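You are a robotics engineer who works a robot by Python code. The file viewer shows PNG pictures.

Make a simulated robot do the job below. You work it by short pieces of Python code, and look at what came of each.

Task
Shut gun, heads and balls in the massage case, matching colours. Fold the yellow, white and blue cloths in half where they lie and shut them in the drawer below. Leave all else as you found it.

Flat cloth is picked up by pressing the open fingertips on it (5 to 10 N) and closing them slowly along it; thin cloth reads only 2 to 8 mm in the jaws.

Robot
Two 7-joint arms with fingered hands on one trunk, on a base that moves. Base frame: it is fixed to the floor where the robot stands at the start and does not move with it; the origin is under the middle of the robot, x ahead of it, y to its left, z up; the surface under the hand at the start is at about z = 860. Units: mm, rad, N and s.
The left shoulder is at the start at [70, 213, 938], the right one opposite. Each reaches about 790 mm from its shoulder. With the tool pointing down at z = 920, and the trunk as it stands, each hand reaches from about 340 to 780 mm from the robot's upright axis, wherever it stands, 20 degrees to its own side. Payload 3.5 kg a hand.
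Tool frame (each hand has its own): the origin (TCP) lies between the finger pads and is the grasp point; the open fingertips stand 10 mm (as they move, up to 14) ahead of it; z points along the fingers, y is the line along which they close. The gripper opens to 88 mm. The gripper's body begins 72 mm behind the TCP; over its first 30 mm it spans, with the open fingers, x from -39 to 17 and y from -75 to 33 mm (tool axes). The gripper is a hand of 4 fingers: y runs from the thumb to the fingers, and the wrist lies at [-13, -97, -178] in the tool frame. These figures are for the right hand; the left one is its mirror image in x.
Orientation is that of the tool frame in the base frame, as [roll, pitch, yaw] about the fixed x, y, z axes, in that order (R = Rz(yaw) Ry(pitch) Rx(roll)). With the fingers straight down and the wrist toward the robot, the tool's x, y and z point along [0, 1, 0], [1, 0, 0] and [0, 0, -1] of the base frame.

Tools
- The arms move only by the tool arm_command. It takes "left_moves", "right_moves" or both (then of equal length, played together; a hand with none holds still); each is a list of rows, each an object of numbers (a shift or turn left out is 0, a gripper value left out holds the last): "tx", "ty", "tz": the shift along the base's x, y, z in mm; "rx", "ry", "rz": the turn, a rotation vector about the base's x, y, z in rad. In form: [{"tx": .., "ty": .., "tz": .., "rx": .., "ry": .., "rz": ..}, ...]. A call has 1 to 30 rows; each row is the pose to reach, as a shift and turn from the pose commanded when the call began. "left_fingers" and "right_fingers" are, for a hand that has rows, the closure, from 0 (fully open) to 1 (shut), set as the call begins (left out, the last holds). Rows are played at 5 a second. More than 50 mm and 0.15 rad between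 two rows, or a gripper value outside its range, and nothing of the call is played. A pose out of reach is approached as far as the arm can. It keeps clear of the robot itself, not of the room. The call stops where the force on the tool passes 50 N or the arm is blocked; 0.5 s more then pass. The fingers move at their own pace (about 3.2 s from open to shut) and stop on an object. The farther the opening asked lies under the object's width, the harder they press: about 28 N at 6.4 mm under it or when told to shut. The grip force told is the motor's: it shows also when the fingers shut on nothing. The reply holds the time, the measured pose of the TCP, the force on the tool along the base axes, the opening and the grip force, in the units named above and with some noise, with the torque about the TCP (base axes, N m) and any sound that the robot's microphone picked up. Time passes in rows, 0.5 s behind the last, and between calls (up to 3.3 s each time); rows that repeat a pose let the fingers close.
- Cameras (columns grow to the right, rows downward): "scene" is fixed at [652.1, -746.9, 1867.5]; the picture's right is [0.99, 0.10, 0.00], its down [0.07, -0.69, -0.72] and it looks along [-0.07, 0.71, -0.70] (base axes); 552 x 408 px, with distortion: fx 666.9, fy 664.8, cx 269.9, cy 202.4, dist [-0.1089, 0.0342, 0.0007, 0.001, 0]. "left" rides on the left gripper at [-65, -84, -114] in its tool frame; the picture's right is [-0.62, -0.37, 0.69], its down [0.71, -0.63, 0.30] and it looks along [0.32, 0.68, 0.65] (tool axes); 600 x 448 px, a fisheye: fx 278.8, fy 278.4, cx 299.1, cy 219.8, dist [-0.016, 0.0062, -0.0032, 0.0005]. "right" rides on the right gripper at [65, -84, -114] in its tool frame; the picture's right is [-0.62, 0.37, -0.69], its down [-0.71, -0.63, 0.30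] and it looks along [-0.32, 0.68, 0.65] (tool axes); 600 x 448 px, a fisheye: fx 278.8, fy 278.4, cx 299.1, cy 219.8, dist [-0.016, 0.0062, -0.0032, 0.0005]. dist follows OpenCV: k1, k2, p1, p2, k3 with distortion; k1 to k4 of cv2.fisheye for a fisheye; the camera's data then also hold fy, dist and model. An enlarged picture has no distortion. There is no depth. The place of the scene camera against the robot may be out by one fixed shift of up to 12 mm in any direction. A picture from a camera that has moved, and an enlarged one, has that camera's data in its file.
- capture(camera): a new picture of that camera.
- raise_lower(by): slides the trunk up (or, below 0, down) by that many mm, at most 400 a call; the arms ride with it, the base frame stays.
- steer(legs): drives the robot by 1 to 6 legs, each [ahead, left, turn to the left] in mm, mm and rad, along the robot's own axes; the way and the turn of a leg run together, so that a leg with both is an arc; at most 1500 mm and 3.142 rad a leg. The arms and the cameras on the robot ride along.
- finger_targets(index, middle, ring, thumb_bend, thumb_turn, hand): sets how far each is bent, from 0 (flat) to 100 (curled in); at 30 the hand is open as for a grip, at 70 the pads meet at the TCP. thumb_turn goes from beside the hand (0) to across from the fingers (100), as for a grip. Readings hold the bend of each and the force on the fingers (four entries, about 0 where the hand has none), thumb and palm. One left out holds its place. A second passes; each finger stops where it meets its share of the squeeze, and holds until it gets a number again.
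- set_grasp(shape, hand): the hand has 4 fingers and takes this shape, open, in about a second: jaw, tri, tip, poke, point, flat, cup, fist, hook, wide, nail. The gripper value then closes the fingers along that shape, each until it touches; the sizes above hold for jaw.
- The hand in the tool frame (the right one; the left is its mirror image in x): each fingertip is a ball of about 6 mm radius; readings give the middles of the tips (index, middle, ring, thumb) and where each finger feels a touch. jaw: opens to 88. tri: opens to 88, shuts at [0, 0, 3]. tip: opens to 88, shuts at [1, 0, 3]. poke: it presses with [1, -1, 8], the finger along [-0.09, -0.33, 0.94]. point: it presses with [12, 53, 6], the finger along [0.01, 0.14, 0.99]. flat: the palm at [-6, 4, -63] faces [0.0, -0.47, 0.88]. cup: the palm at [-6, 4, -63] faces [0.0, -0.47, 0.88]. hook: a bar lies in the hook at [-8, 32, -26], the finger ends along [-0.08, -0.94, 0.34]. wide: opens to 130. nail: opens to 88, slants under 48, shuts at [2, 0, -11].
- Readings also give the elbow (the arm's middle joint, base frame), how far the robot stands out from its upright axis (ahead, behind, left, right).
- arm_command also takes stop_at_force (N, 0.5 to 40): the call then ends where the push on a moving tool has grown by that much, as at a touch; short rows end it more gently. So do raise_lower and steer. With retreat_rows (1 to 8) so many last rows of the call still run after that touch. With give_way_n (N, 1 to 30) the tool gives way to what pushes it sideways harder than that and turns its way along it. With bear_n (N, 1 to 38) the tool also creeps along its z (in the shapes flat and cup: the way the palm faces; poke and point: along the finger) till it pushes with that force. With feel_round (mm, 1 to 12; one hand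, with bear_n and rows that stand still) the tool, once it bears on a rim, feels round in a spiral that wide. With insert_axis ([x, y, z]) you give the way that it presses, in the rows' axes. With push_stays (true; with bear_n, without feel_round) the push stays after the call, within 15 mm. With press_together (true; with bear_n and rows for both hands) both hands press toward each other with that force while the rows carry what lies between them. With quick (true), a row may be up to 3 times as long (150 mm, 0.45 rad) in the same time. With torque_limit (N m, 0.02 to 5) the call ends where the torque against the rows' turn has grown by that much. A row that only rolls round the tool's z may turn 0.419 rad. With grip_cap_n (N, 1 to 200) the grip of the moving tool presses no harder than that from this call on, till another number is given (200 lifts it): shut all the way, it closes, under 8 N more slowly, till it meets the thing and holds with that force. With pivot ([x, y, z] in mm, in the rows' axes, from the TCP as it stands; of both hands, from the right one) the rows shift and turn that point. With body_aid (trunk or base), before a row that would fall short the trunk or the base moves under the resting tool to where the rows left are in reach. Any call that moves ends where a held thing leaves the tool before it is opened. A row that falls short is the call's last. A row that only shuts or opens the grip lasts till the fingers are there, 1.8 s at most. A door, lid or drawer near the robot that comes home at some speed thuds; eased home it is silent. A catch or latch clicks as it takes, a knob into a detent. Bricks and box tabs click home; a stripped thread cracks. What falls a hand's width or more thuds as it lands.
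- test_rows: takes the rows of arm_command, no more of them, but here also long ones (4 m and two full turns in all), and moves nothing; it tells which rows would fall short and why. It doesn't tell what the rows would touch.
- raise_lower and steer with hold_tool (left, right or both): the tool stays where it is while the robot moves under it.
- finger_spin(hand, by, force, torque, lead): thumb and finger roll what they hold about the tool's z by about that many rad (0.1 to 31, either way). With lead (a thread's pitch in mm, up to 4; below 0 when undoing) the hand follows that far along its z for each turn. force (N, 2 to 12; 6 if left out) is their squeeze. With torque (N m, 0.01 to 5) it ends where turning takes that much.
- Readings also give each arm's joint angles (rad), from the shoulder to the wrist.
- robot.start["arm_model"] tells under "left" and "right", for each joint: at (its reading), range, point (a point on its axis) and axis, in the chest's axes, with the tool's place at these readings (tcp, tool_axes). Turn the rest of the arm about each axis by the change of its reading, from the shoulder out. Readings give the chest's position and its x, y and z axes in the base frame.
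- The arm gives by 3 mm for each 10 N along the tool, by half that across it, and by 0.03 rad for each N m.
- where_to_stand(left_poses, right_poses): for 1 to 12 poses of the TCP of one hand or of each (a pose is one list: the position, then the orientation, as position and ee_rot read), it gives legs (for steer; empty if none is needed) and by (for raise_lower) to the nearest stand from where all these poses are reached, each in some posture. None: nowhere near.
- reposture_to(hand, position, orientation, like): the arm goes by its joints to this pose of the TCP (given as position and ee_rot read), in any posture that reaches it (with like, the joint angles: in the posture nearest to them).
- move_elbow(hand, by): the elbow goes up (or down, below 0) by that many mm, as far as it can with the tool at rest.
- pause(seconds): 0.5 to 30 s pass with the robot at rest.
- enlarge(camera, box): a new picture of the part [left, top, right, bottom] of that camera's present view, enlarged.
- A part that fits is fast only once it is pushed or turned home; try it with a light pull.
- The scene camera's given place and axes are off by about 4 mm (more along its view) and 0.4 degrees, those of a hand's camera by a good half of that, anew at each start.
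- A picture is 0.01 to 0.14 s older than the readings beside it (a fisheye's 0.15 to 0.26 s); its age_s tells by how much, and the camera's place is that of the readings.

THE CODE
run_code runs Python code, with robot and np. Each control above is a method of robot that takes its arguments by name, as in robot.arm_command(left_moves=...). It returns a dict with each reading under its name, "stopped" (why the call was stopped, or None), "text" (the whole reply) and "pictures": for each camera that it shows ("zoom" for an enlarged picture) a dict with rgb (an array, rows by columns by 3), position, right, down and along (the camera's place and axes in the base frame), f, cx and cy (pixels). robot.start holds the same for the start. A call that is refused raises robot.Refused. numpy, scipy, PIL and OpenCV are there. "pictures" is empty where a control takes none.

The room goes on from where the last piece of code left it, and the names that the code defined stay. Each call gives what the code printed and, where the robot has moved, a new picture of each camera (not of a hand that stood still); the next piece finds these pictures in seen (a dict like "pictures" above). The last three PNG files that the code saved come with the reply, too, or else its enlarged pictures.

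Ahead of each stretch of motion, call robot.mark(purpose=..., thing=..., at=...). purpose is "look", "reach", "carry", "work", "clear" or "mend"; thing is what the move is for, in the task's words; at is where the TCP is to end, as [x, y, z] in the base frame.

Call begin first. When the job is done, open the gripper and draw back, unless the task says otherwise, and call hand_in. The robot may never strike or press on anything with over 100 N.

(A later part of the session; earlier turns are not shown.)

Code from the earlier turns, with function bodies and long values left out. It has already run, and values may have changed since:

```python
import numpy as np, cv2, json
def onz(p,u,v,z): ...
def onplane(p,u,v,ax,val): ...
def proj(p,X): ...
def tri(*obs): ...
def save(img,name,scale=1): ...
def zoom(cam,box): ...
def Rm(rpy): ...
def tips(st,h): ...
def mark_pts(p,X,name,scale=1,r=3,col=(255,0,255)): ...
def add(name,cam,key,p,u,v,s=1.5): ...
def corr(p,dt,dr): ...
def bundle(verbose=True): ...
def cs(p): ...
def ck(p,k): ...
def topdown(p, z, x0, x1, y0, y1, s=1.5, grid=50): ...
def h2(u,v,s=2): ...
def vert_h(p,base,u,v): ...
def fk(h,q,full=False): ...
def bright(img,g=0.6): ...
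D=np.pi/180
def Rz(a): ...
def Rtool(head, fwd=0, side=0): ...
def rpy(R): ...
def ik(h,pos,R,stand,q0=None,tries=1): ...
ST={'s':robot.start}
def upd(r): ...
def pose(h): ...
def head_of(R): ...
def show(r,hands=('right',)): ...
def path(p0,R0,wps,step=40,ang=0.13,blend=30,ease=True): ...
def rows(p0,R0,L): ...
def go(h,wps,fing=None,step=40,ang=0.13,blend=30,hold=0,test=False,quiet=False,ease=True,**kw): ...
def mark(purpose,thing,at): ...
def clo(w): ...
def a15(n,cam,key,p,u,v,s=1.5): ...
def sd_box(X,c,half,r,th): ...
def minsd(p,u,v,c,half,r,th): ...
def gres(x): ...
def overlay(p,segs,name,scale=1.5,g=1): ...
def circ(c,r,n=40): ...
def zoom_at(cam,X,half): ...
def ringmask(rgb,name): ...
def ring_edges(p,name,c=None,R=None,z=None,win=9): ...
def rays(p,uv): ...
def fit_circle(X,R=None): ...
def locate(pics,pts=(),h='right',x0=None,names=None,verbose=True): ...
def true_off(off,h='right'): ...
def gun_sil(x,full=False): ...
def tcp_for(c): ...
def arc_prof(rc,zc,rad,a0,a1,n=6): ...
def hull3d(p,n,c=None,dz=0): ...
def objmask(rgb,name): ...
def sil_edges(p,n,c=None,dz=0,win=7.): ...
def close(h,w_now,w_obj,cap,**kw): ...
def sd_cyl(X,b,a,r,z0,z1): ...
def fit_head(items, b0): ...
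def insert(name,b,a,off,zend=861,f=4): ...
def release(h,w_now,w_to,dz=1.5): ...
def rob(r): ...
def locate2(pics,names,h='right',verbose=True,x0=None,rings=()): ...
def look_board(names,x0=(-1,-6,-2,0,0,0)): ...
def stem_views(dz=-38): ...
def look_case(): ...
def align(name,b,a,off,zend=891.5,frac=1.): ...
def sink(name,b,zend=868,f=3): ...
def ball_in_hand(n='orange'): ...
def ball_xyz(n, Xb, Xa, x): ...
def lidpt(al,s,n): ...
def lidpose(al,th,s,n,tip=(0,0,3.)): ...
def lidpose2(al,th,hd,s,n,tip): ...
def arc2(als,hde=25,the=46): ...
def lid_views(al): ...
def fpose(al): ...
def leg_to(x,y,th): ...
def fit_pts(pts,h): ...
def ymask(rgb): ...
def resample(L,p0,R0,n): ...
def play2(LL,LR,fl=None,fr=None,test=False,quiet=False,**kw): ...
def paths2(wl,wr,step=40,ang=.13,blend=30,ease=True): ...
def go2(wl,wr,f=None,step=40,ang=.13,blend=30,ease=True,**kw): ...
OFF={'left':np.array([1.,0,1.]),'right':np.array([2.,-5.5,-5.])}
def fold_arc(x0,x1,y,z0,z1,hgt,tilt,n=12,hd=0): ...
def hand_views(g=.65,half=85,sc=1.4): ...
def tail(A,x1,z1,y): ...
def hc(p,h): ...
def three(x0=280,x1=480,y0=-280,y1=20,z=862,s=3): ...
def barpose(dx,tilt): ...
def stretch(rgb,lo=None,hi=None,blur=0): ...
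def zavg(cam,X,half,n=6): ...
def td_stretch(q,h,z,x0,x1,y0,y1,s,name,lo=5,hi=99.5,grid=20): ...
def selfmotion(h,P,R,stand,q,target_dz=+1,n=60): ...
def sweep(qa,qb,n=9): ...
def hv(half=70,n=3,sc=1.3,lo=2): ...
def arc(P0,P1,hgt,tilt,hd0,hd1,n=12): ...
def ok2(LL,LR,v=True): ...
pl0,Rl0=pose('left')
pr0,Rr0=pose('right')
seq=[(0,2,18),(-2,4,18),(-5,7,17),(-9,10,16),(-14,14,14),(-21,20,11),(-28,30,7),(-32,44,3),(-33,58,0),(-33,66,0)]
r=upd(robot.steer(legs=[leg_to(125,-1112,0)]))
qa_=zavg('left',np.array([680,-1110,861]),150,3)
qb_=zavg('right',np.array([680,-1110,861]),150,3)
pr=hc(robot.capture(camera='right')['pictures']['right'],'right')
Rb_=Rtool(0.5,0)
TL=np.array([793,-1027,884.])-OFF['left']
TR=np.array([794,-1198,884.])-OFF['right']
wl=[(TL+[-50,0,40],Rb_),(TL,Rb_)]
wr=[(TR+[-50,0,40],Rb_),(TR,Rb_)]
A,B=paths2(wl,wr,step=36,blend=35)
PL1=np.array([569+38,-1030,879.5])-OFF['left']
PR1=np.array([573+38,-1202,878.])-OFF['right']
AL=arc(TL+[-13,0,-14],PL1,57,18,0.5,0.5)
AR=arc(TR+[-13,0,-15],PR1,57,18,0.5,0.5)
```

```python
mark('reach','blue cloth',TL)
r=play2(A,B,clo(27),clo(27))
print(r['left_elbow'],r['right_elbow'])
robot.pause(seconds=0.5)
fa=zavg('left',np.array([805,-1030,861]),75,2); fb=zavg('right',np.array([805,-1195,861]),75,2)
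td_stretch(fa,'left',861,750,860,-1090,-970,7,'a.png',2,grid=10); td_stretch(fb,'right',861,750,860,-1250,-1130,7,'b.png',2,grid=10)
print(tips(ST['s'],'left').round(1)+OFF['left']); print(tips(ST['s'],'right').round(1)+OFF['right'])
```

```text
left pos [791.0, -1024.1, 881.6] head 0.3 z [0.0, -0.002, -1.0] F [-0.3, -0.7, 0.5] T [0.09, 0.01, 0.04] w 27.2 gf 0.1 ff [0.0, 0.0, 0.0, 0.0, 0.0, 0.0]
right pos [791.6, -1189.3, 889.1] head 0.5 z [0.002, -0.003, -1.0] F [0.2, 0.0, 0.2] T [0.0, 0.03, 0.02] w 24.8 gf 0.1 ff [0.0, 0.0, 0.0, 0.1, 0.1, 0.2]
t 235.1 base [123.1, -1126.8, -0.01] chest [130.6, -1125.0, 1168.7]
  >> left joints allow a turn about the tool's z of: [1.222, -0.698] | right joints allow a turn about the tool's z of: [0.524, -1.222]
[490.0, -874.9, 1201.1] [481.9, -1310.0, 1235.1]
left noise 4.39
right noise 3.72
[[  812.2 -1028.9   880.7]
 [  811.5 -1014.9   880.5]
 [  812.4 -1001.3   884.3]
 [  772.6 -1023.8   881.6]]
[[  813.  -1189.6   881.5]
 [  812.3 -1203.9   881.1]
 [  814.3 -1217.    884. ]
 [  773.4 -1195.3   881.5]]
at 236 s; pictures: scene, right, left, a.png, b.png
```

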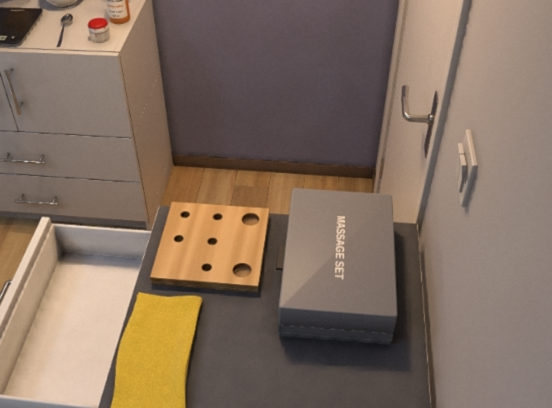

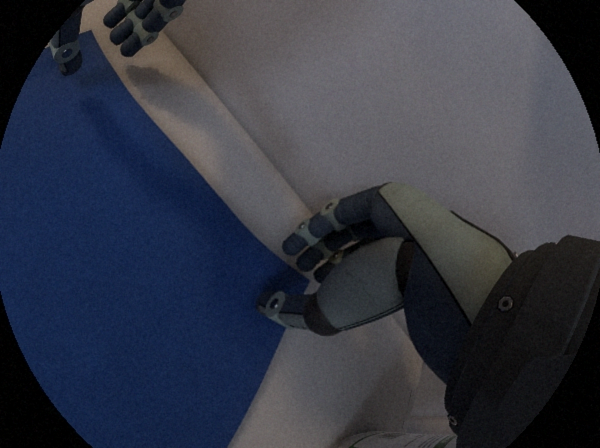

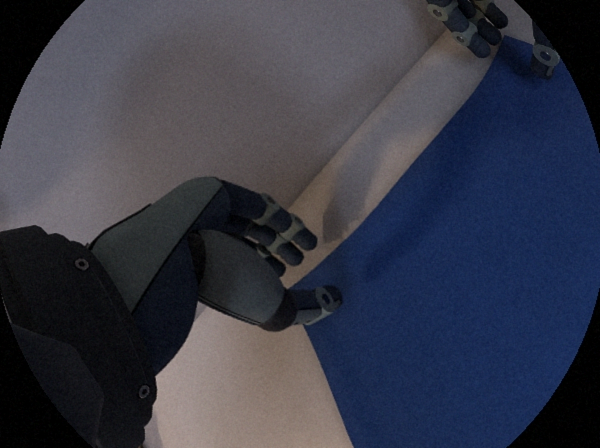

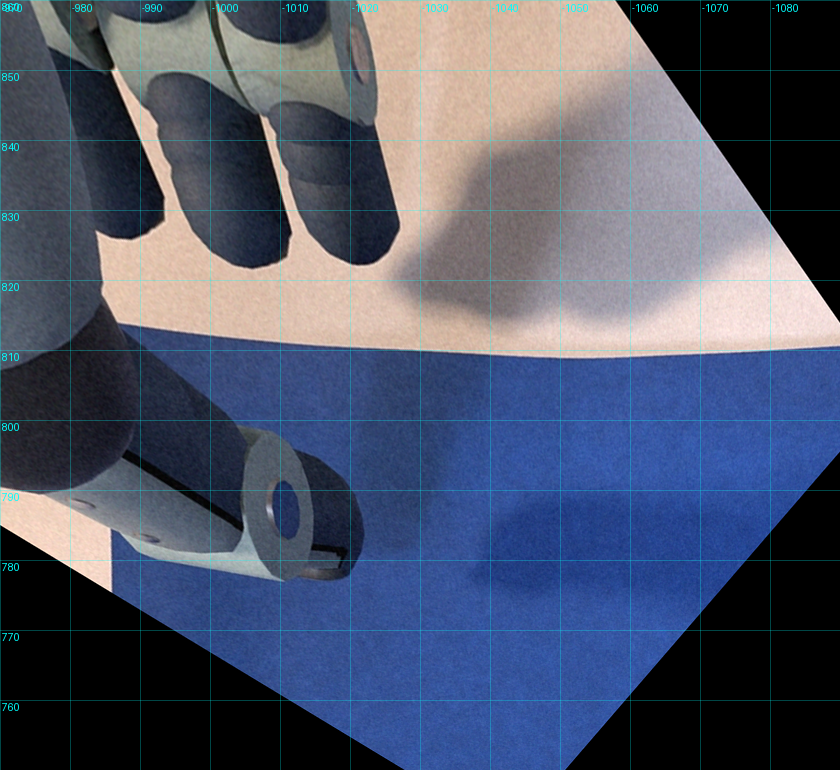

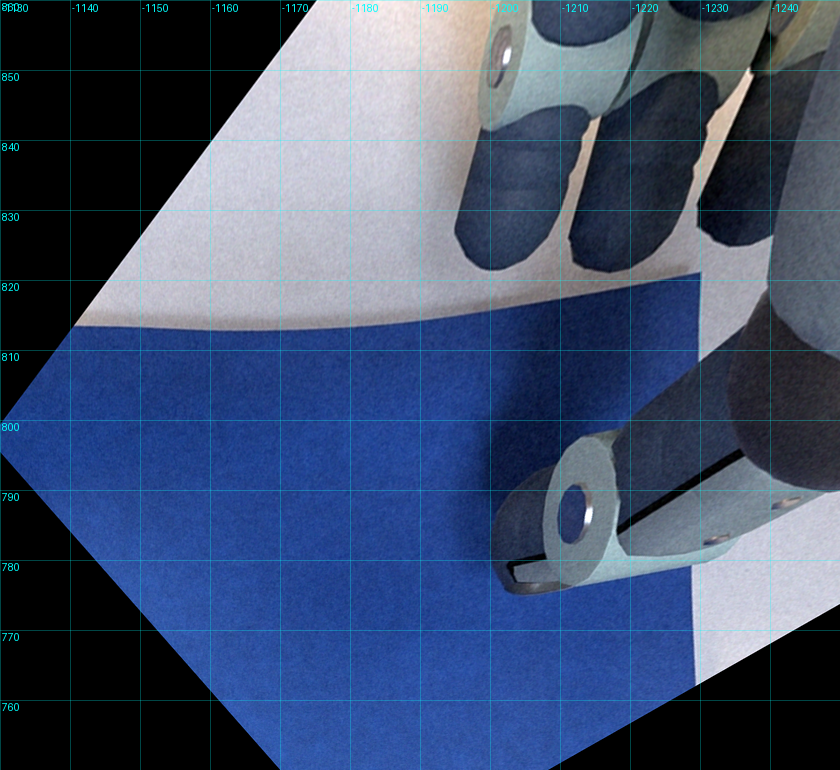

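```python
mark('reach','blue cloth',[776,-1024,868])
zs=[-3,-4,-4,-4,-4,-4]
r=upd(robot.arm_command(left_moves=[dict(tx=-2.5,tz=z) for z in zs],right_moves=[dict(tx=1.5,tz=z) for z in zs],bear_n=6)); show(r,('left','right'))
if min(r['left_ft_force'][2],r['right_ft_force'][2])>2.5:
    ds=[2.7,5.4,8.1,10.8,13,13,13]
    mv=[dict(tx=-a) for a in ds]
    r=upd(robot.arm_command(left_moves=mv,right_moves=mv,left_fingers=1.0,right_fingers=1.0,bear_n=6)); show(r,('left','right'))
    PL0,PR0=pose('left')[0],pose('right')[0]
    PL1=np.array([568+35-2,PL0[1]-4,PL0[2]+10.5]); PR1=np.array([572.5+35-2,PR0[1]-4,PR0[2]+10])
    AL=arc(PL0,PL1,57,18,0.5,0.5); AR=arc(PR0,PR1,57,18,0.5,0.5)
    if ok2(AL,AR):
        mark('work','blue cloth',PL1)
        r=play2(AL[:4],AR[:4])
    o=hv(130,2)
```

```text
left pos [788.4, -1024.5, 866.8] head 0.3 z [0.004, -0.002, -1.0] F [-0.4, -0.1, 5.5] T [0.09, 0.04, 0.04] w 28.0 gf 0.1 ff [0.1, 0.1, 0.0, 0.0, 0.0, 0.0]
right pos [793.1, -1189.3, 873.5] head 0.4 z [0.005, -0.003, -1.0] F [-0.3, -0.3, 3.0] T [0.02, 0.0, 0.01] w 28.0 gf 0.1 ff [0.0, 0.2, 0.0, 0.1, 0.1, 0.1]
t 237.2 base [123.1, -1126.8, -0.01] chest [129.5, -1125.0, 1168.8]
  >> left joints allow a turn about the tool's z of: [1.222, -0.698] | right joints allow a turn about the tool's z of: [0.524, -1.047]
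left pos [775.7, -1024.7, 868.2] head 0.3 z [0.007, -0.004, -1.0] F [0.6, -0.4, 7.2] T [0.08, 0.07, 0.04] w 0.0 gf 28.1 ff [0.0, 0.0, 0.1, 0.0, 0.0, 0.0]
right pos [781.3, -1189.2, 873.9] head 0.4 z [0.009, -0.002, -1.0] F [0.1, 0.7, 6.7] T [0.02, 0.07, 0.0] w 0.0 gf 27.8 ff [0.0, 0.0, 0.0, 0.0, 0.0, 0.0]
t 239.1 base [123.1, -1126.8, -0.01] chest [129.0, -1124.9, 1168.7]
  >> left joints allow a turn about the tool's z of: [1.396, -0.698] | right joints allow a turn about the tool's z of: [0.698, -1.222]
left pos [731.7, -1024.8, 917.3] head 0.7 z [0.073, 0.003, -0.997] F [0.2, -0.8, 0.2] T [0.05, 0.04, 0.03] w 0.0 gf 27.8 ff [0.1, 0.0, 0.0, 0.0, 0.0, 0.1]
right pos [735.7, -1190.4, 923.6] head 0.5 z [0.072, 0.003, -0.997] F [0.2, 0.4, 0.5] T [0.0, 0.07, -0.02] w 0.0 gf 28.2 ff [0.0, 0.0, 0.0, 0.0, 0.0, 0.1]
t 241.4 base [123.1, -1126.8, -0.01] chest [130.6, -1125.1, 1168.6]
  >> left joints allow a turn about the tool's z of: [2.094, -0.873] | right joints allow a turn about the tool's z of: [0.873, -1.92]
left noise 3.97
right noise 4.74
at 241 s; pictures: scene, right, left, a.png, b.png
```

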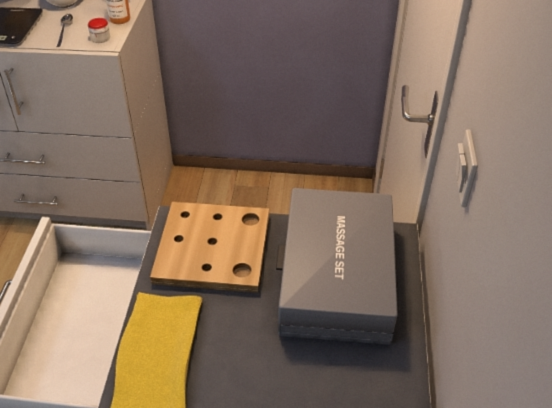

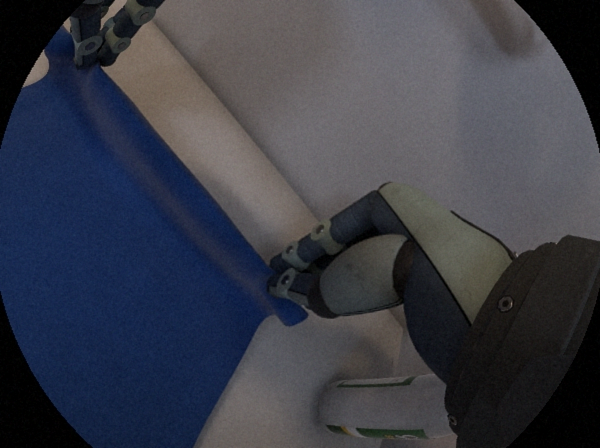

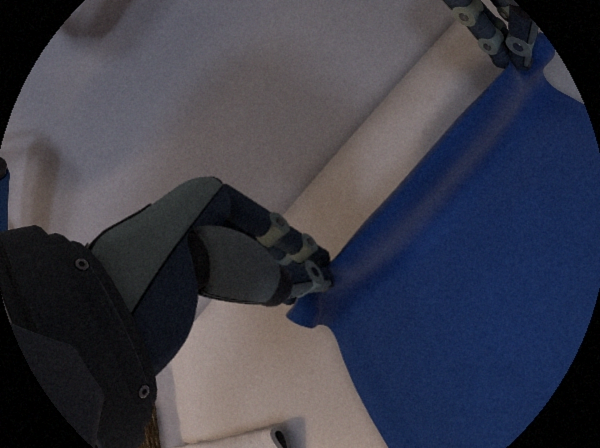

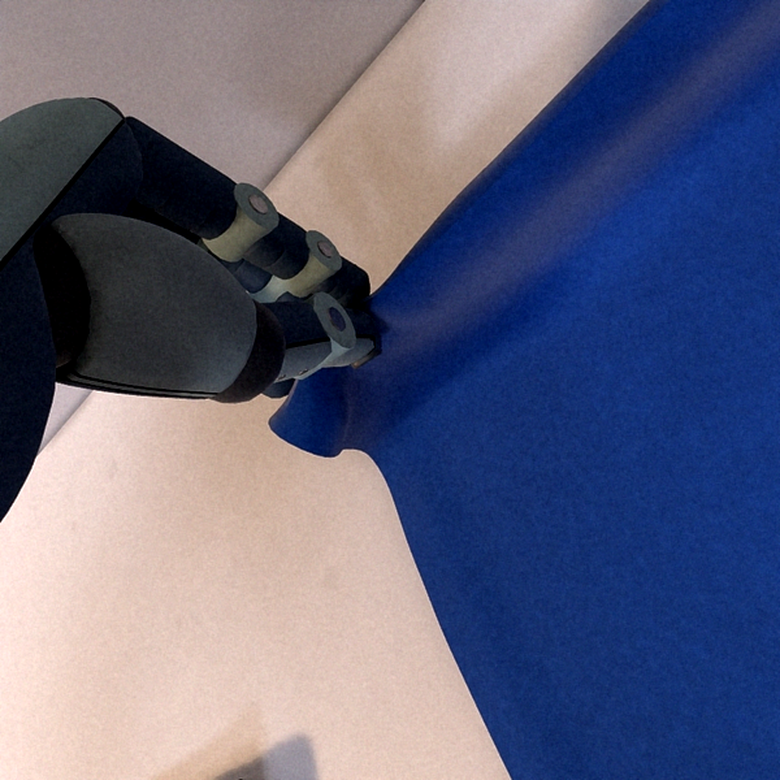

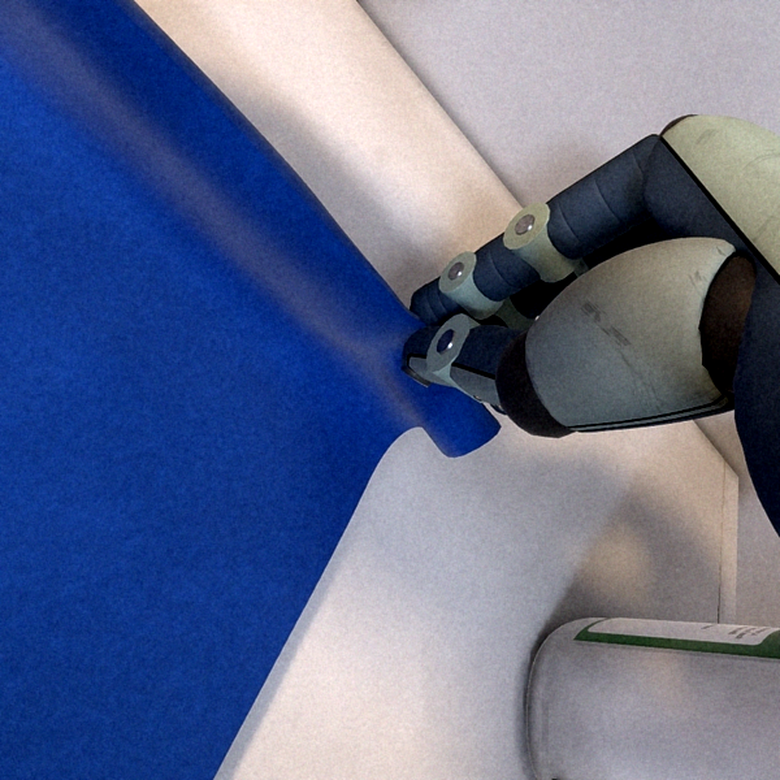

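```python
r=play2(AL[4:],AR[4:])
robot.pause(seconds=0.5)
qa_=zavg('left',np.array([630,-1100,868]),140,3); qb_=zavg('right',np.array([630,-1125,868]),140,3)
td_stretch(qa_,'left',865,520,760,-1270,-960,3.2,'a.png',1); td_stretch(qb_,'right',865,520,760,-1270,-960,3.2,'b.png',1)
print(r['left_elbow'],r['right_elbow'])
```

```text
left pos [601.2, -1029.1, 878.8] head 0.6 z [0.308, -0.0, -0.951] F [-0.5, -0.6, 0.6] T [0.02, -0.03, 0.06] w 0.0 gf 28.1 ff [0.0, 0.0, 0.1, 0.0, 0.1, 0.1]
right pos [605.3, -1193.7, 884.3] head 0.9 z [0.31, -0.002, -0.951] F [0.6, 0.8, 1.0] T [-0.06, 0.13, -0.05] w 0.0 gf 27.5 ff [0.1, 0.0, 0.0, 0.0, 0.0, 0.0]
t 243.5 base [123.1, -1126.8, -0.01] chest [129.7, -1125.4, 1168.0]
  >> left joints allow a turn about the tool's z of: [0.0, 0.0] | right joints allow a turn about the tool's z of: [0.175, -0.175]
left noise 3.72
right noise 3.75
[483.1, -909.0, 1249.1] [463.0, -1280.0, 1280.1]
at 244 s; pictures: scene, right, left, a.png, b.png
```

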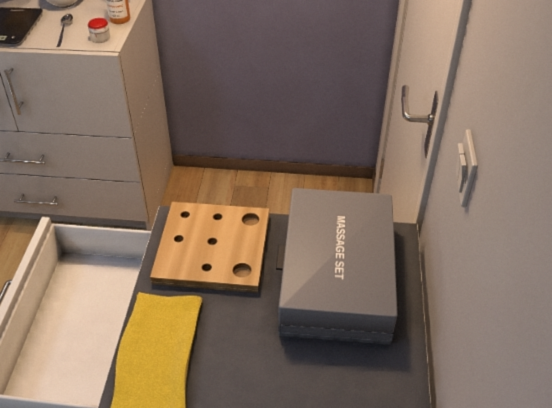

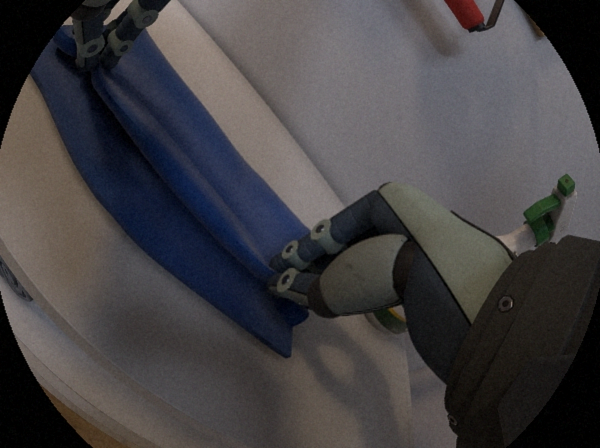

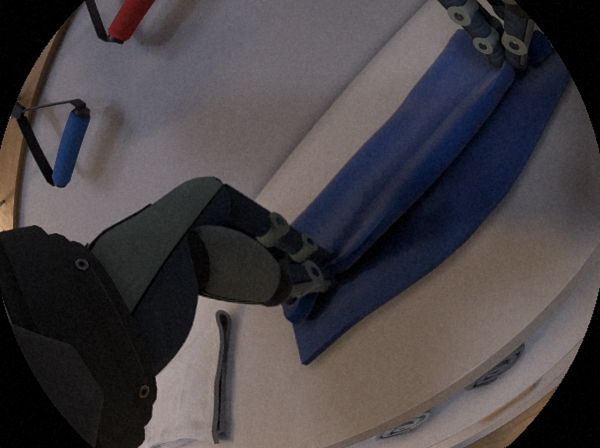

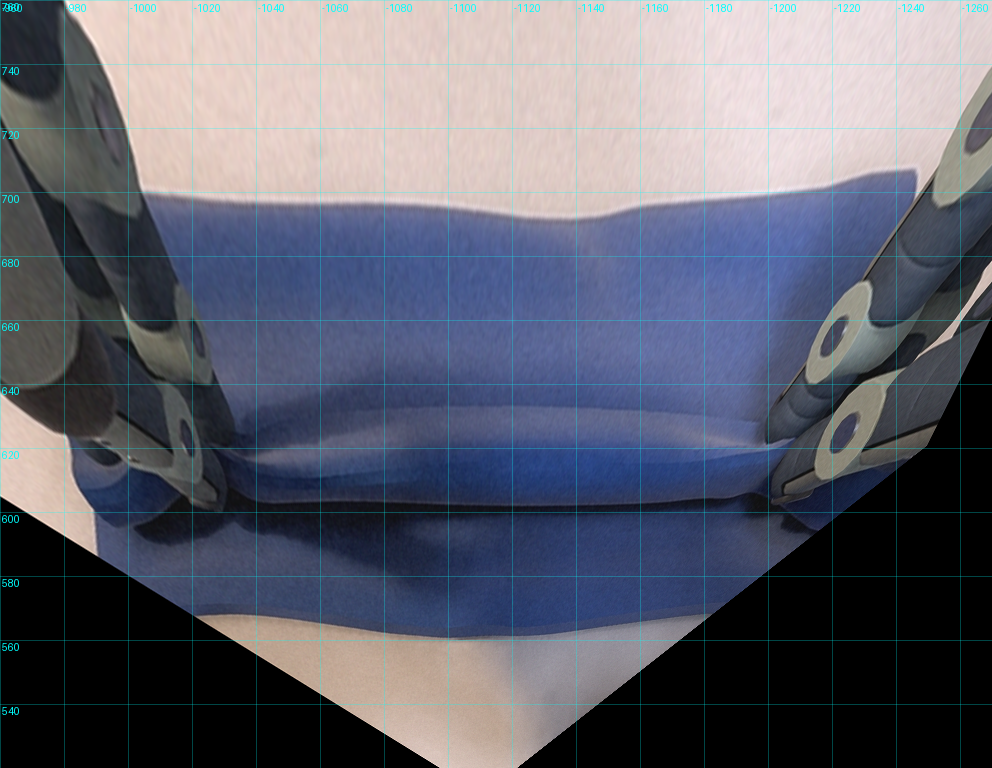

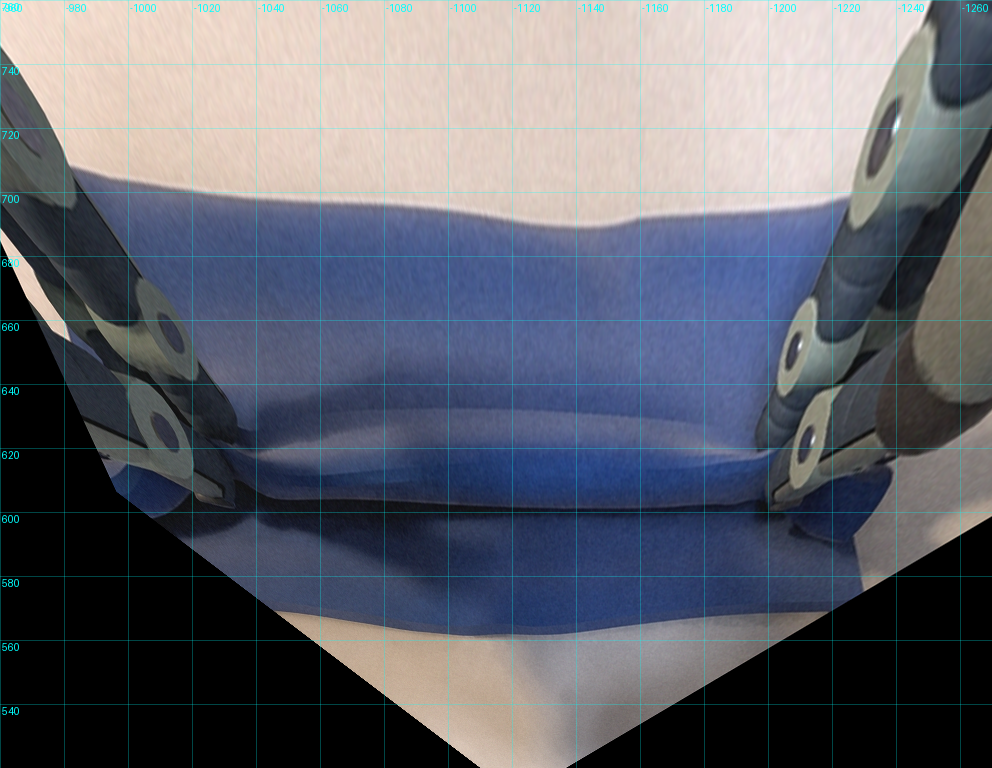

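```python
pl0,Rl0=pose('left'); pr0,Rr0=pose('right')
seq=[(0,1,18),(-2,3,18),(-5,6,17),(-9,9,16),(-14,13,14),(-21,19,11),(-27,27,7),(-28,37,3),(-24,45,0)]
A=[(pl0+[a,0,b],Rtool(0.5,c)) for a,b,c in seq]; B=[(pr0+[a,0,b],Rtool(0.5,c)) for a,b,c in seq]
if ok2(A,B):
    mark('clear','blue cloth',A[-1][0])
    r=play2(A,B,clo(36),clo(36))
    robot.pause(seconds=0.5)
    qa_=zavg('left',np.array([630,-1100,868]),140,3); qb_=zavg('right',np.array([630,-1125,868]),140,3)
    td_stretch(qa_,'left',865,520,760,-1270,-960,3.2,'a.png',1); td_stretch(qb_,'right',865,520,760,-1270,-960,3.2,'b.png',1)
    w=zavg('left',np.array([630,-895,862]),45,4); x=np.array(w['rgb']); save(np.clip((x-x.min())/(np.percentile(x,99)-x.min())*255,0,255).astype(np.uint8),'s.png',1.4)
    print(r['left_elbow'],r['right_elbow'])
```

```text
left pos [576.8, -1029.6, 923.4] head 0.5 z [0.006, 0.0, -1.0] F [-0.3, -0.6, 0.1] T [0.06, -0.01, 0.04] w 37.6 gf 0.1 ff [0.0, 0.1, 0.0, 0.0, 0.0, 0.1]
right pos [581.3, -1193.0, 929.1] head 0.3 z [0.006, 0.004, -1.0] F [0.1, 0.0, 0.4] T [0.0, 0.04, 0.01] w 36.8 gf 0.1 ff [0.0, 0.0, 0.0, 0.0, 0.1, 0.0]
t 246.5 base [123.1, -1126.8, -0.01] chest [129.5, -1125.3, 1168.5]
  >> left joints allow a turn about the tool's z of: [3.491, -0.524] | right joints allow a turn about the tool's z of: [0.698, -3.491]
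left noise 4.41
right noise 4.75
left noise 4.14
[449.0, -855.0, 1313.9] [437.0, -1350.0, 1338.8]
at 247 s; pictures: scene, right, left, a.png, b.png, s.png
```

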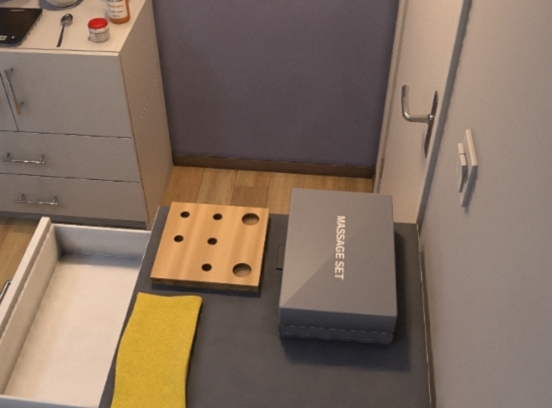

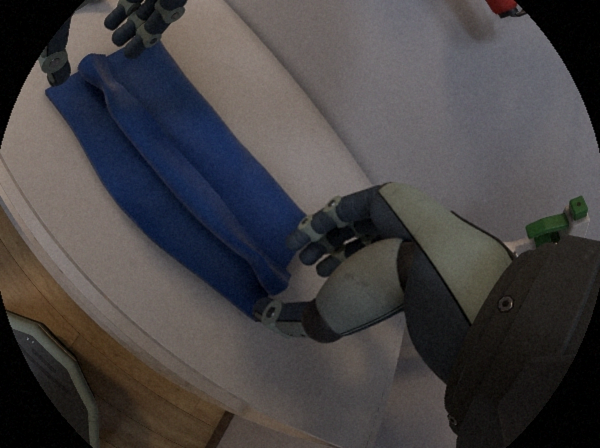

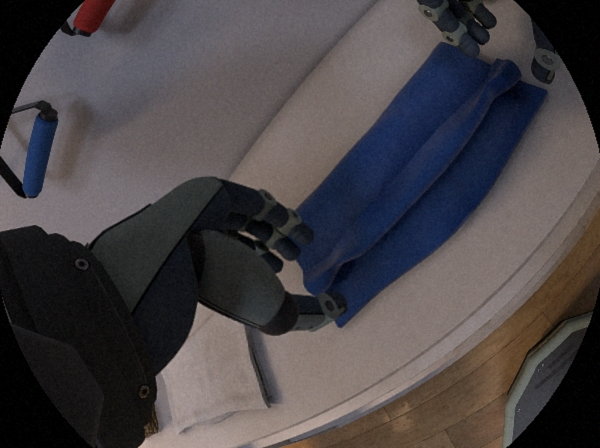

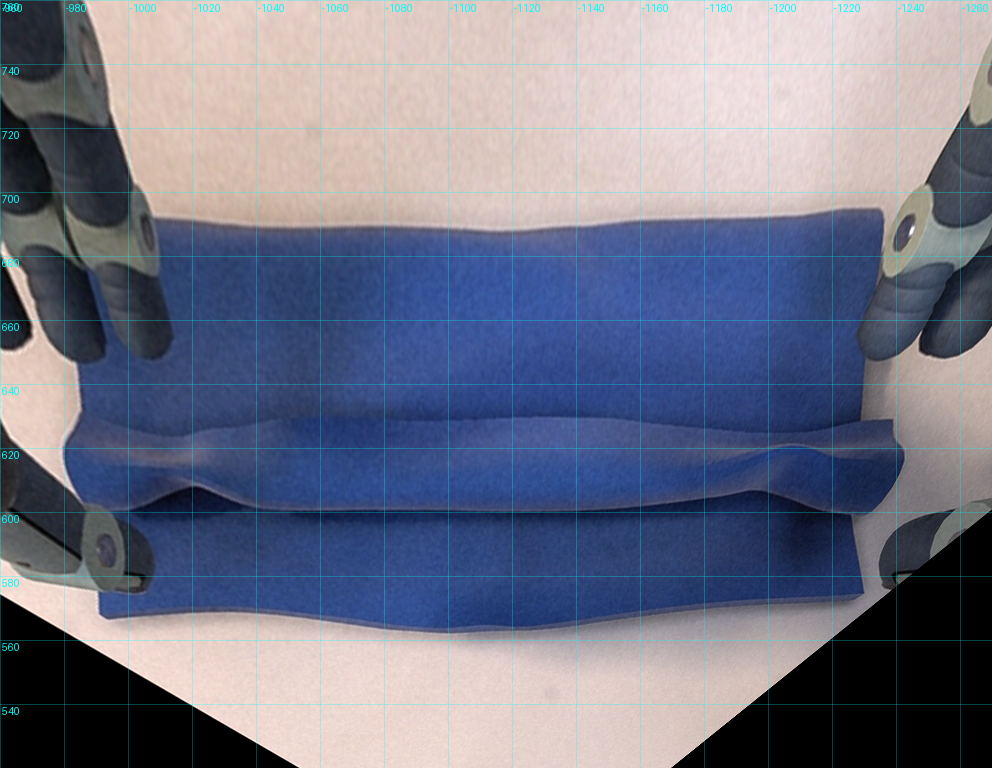

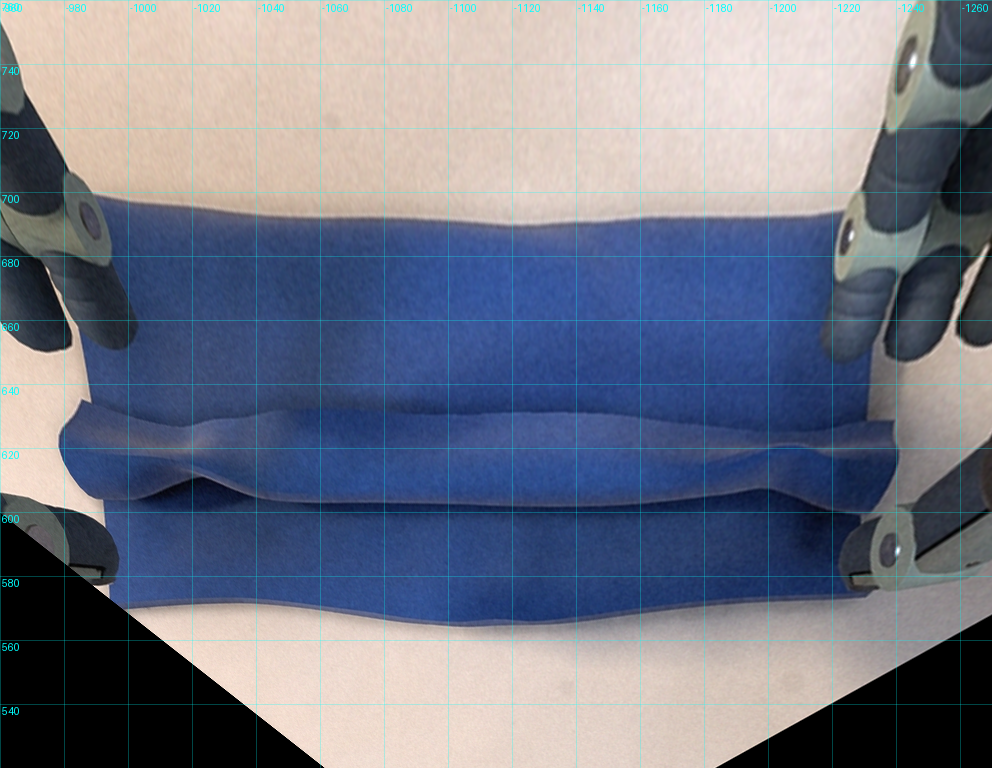

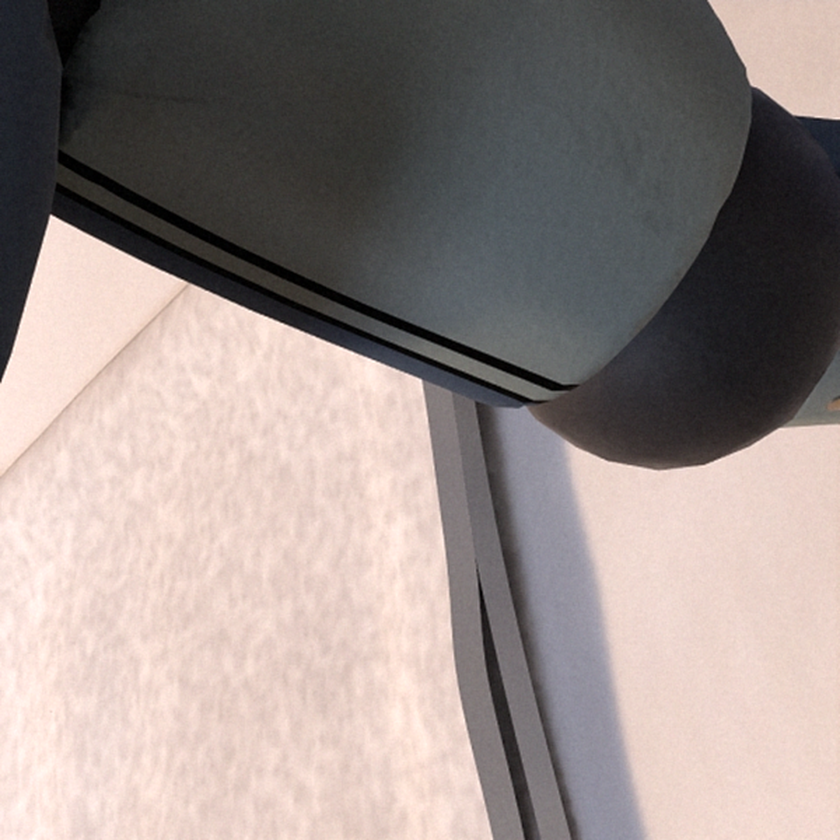

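```python
RLk=Rtool(-15,0); RRk=Rtool(15,0)
KL=np.array([612-2,-1051,873.]); KR=np.array([613-2,-1173+5.5,879.])
wl=[(KL+[-3,3,22],RLk),(KL,RLk)]; wr=[(KR+[-3,-3,22],RRk),(KR,RRk)]
A,B=paths2(wl,wr,step=16,ang=.1,blend=12)
seq=[(-4,1),(-9,2.5),(-15,5),(-22,9),(-30,13),(-39,16),(-48,17),(-56,17)]
A2=[(KL+[a,0,b],RLk) for a,b in seq]; B2=[(KR+[a,0,b],RRk) for a,b in seq]
if ok2(A+A2,B+B2):
    mark('mend','blue cloth',KL)
    r=play2(A,B)
    robot.pause(seconds=0.5)
    o=hv(80,2)
    print(tips(ST['s'],'left').round(1)+OFF['left']); print(tips(ST['s'],'right').round(1)+OFF['right'])
```

```text
left pos [610.1, -1050.6, 873.2] head -14.7 z [-0.001, 0.002, -1.0] F [-0.2, -0.2, 0.9] T [0.06, 0.01, 0.04] w 37.2 gf 0.1 ff [0.1, 0.1, 0.0, 0.1, 0.0, 0.0]
right pos [610.8, -1167.6, 878.5] head 14.6 z [-0.004, -0.003, -1.0] F [-0.3, -0.1, 1.3] T [-0.02, 0.0, -0.01] w 36.8 gf 0.0 ff [0.0, 0.0, 0.0, 0.0, 0.0, 0.0]
t 249.2 base [123.1, -1126.8, -0.01] chest [129.6, -1125.1, 1168.6]
  >> left joints allow a turn about the tool's z of: [3.316, -0.873] | right joints allow a turn about the tool's z of: [0.873, -3.316]
left noise 3.93
right noise 3.7
[[  634.2 -1061.7   873.2]
 [  636.7 -1048.3   873. ]
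 [  641.4 -1034.7   875.5]
 [  588.2 -1044.6   873.6]]
[[  634.8 -1162.9   871.4]
 [  638.7 -1176.4   870.6]
 [  642.2 -1189.7   873.2]
 [  588.4 -1178.9   872. ]]
at 250 s; pictures: scene, right, left, a.png, b.png
```

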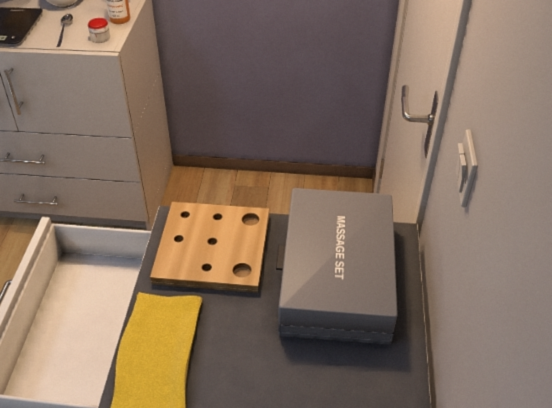

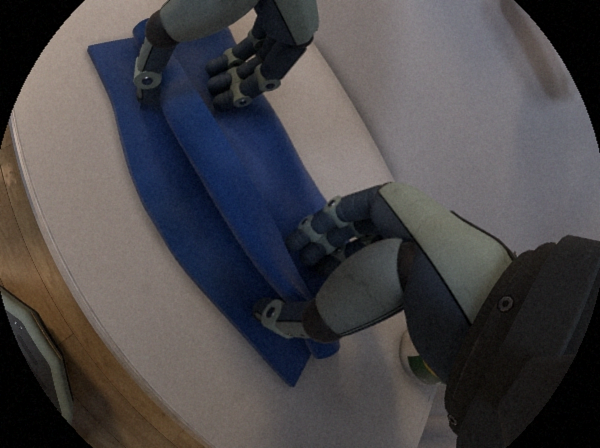

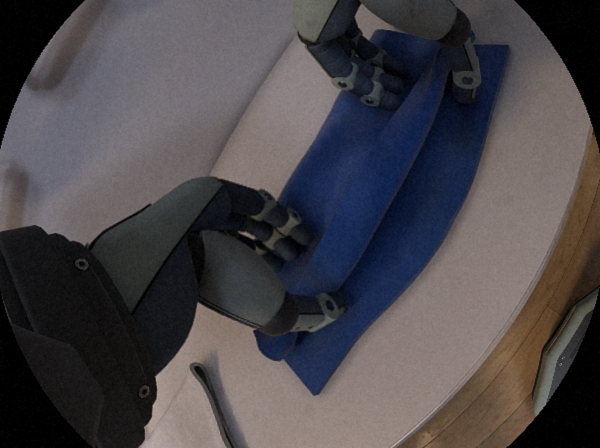

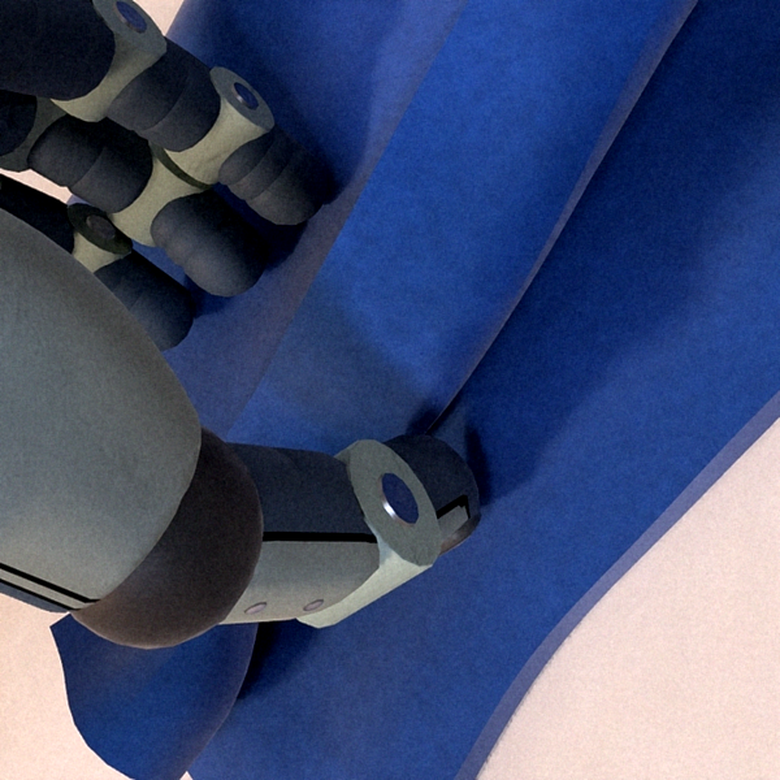

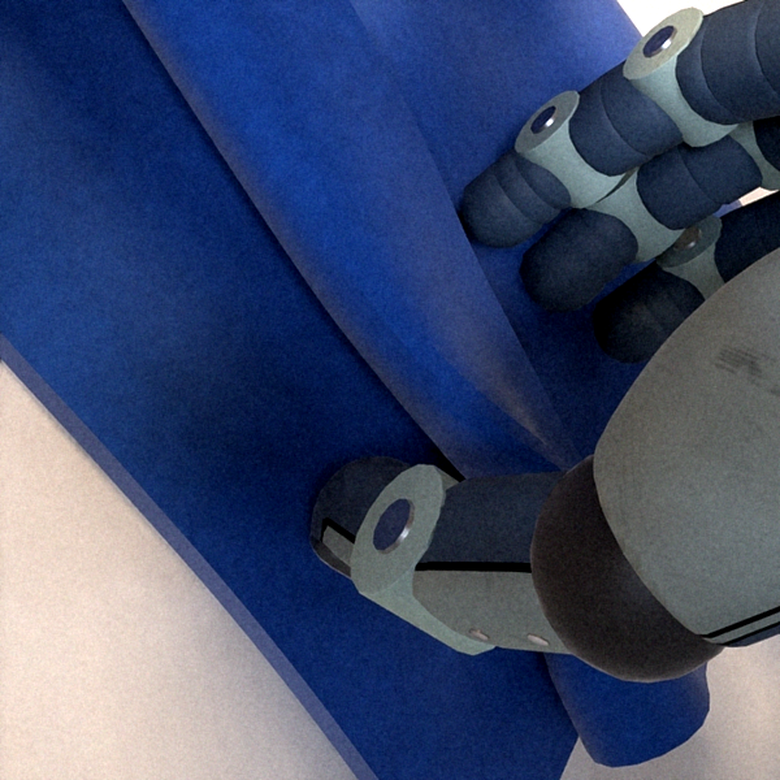

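```python
def look(cam,X,half,name,n=3,sc=1.3,g=.8):
    q=zavg(cam,np.array(X,float),half,n); x=np.array(q['rgb'],np.float32); a,b=np.percentile(x,1),np.percentile(x,90)
    save((np.clip((x-a)/(b-a),0,1)**g*255).astype(np.uint8),name,sc); return q
q1=look('right',[622,-1060,868],55,'a.png'); q2=look('left',[622,-1165,868],55,'b.png')
```

```text
right noise 3.69
left noise 4.21
at 250 s; pictures: a.png, b.png
```

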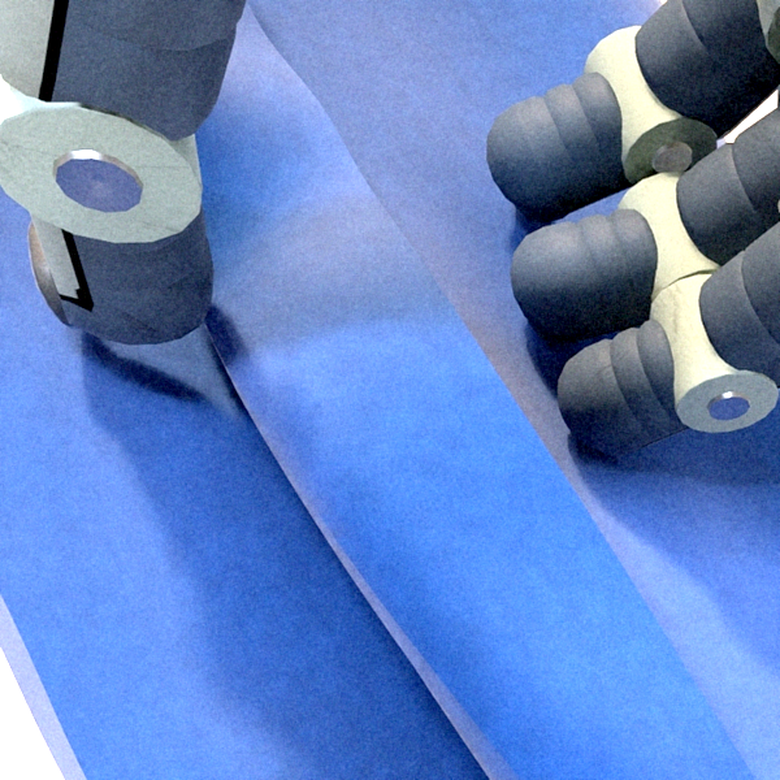

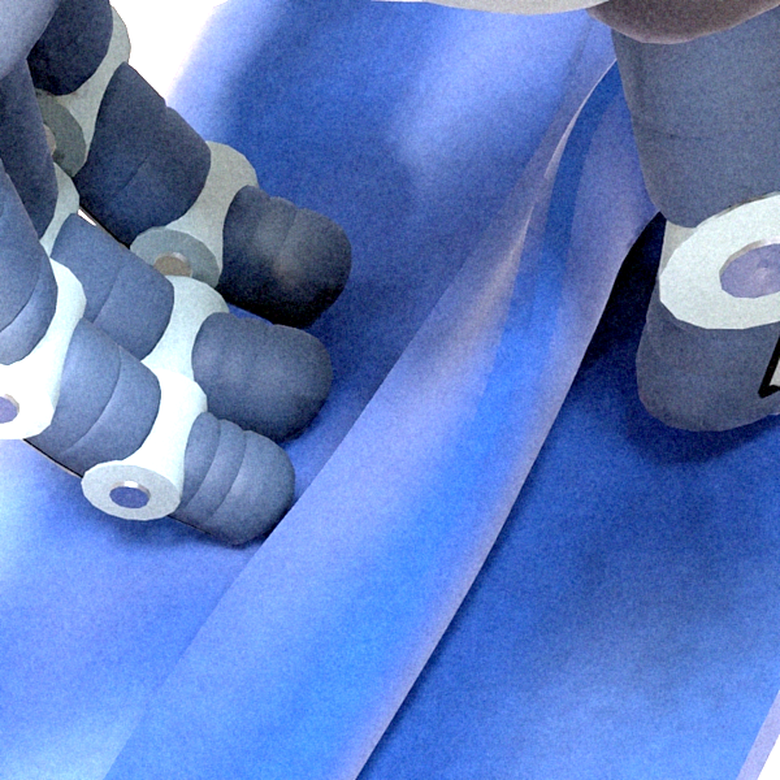

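```python
seq=[(-3,1.2),(-8,2),(-14,4),(-21,7),(-28,10.5),(-35,13)]
A2=[(KL+[a,0,b],RLk) for a,b in seq]; B2=[(KR+[a,0,b],RRk) for a,b in seq]
mark('mend','blue cloth',A2[-1][0])
r=play2(A2,B2)
robot.pause(seconds=0.5)
q1=look('right',[605,-1090,868],120,'a.png',2); q2=look('left',[605,-1140,868],120,'b.png',2)
td_stretch(q1,'right',865,520,760,-1270,-960,3.2,'s.png',1)
```

```text
left pos [574.6, -1050.6, 886.0] head -15.2 z [-0.002, 0.0, -1.0] F [0.0, -0.6, 0.3] T [0.08, 0.03, 0.04] w 37.2 gf 0.1 ff [0.0, 0.0, 0.1, 0.0, 0.0, 0.0]
right pos [576.8, -1167.9, 892.1] head 15.2 z [0.003, -0.003, -1.0] F [0.2, 0.0, 0.5] T [-0.01, 0.05, 0.0] w 36.8 gf 0.1 ff [0.1, 0.0, 0.0, 0.1, 0.1, 0.1]
t 251.4 base [123.1, -1126.8, -0.01] chest [129.3, -1125.1, 1168.9]
  >> left joints allow a turn about the tool's z of: [3.142, -0.698] | right joints allow a turn about the tool's z of: [0.873, -3.142]
right noise 4.61
left noise 3.96
at 252 s; pictures: scene, right, left, a.png, b.png, s.png
```

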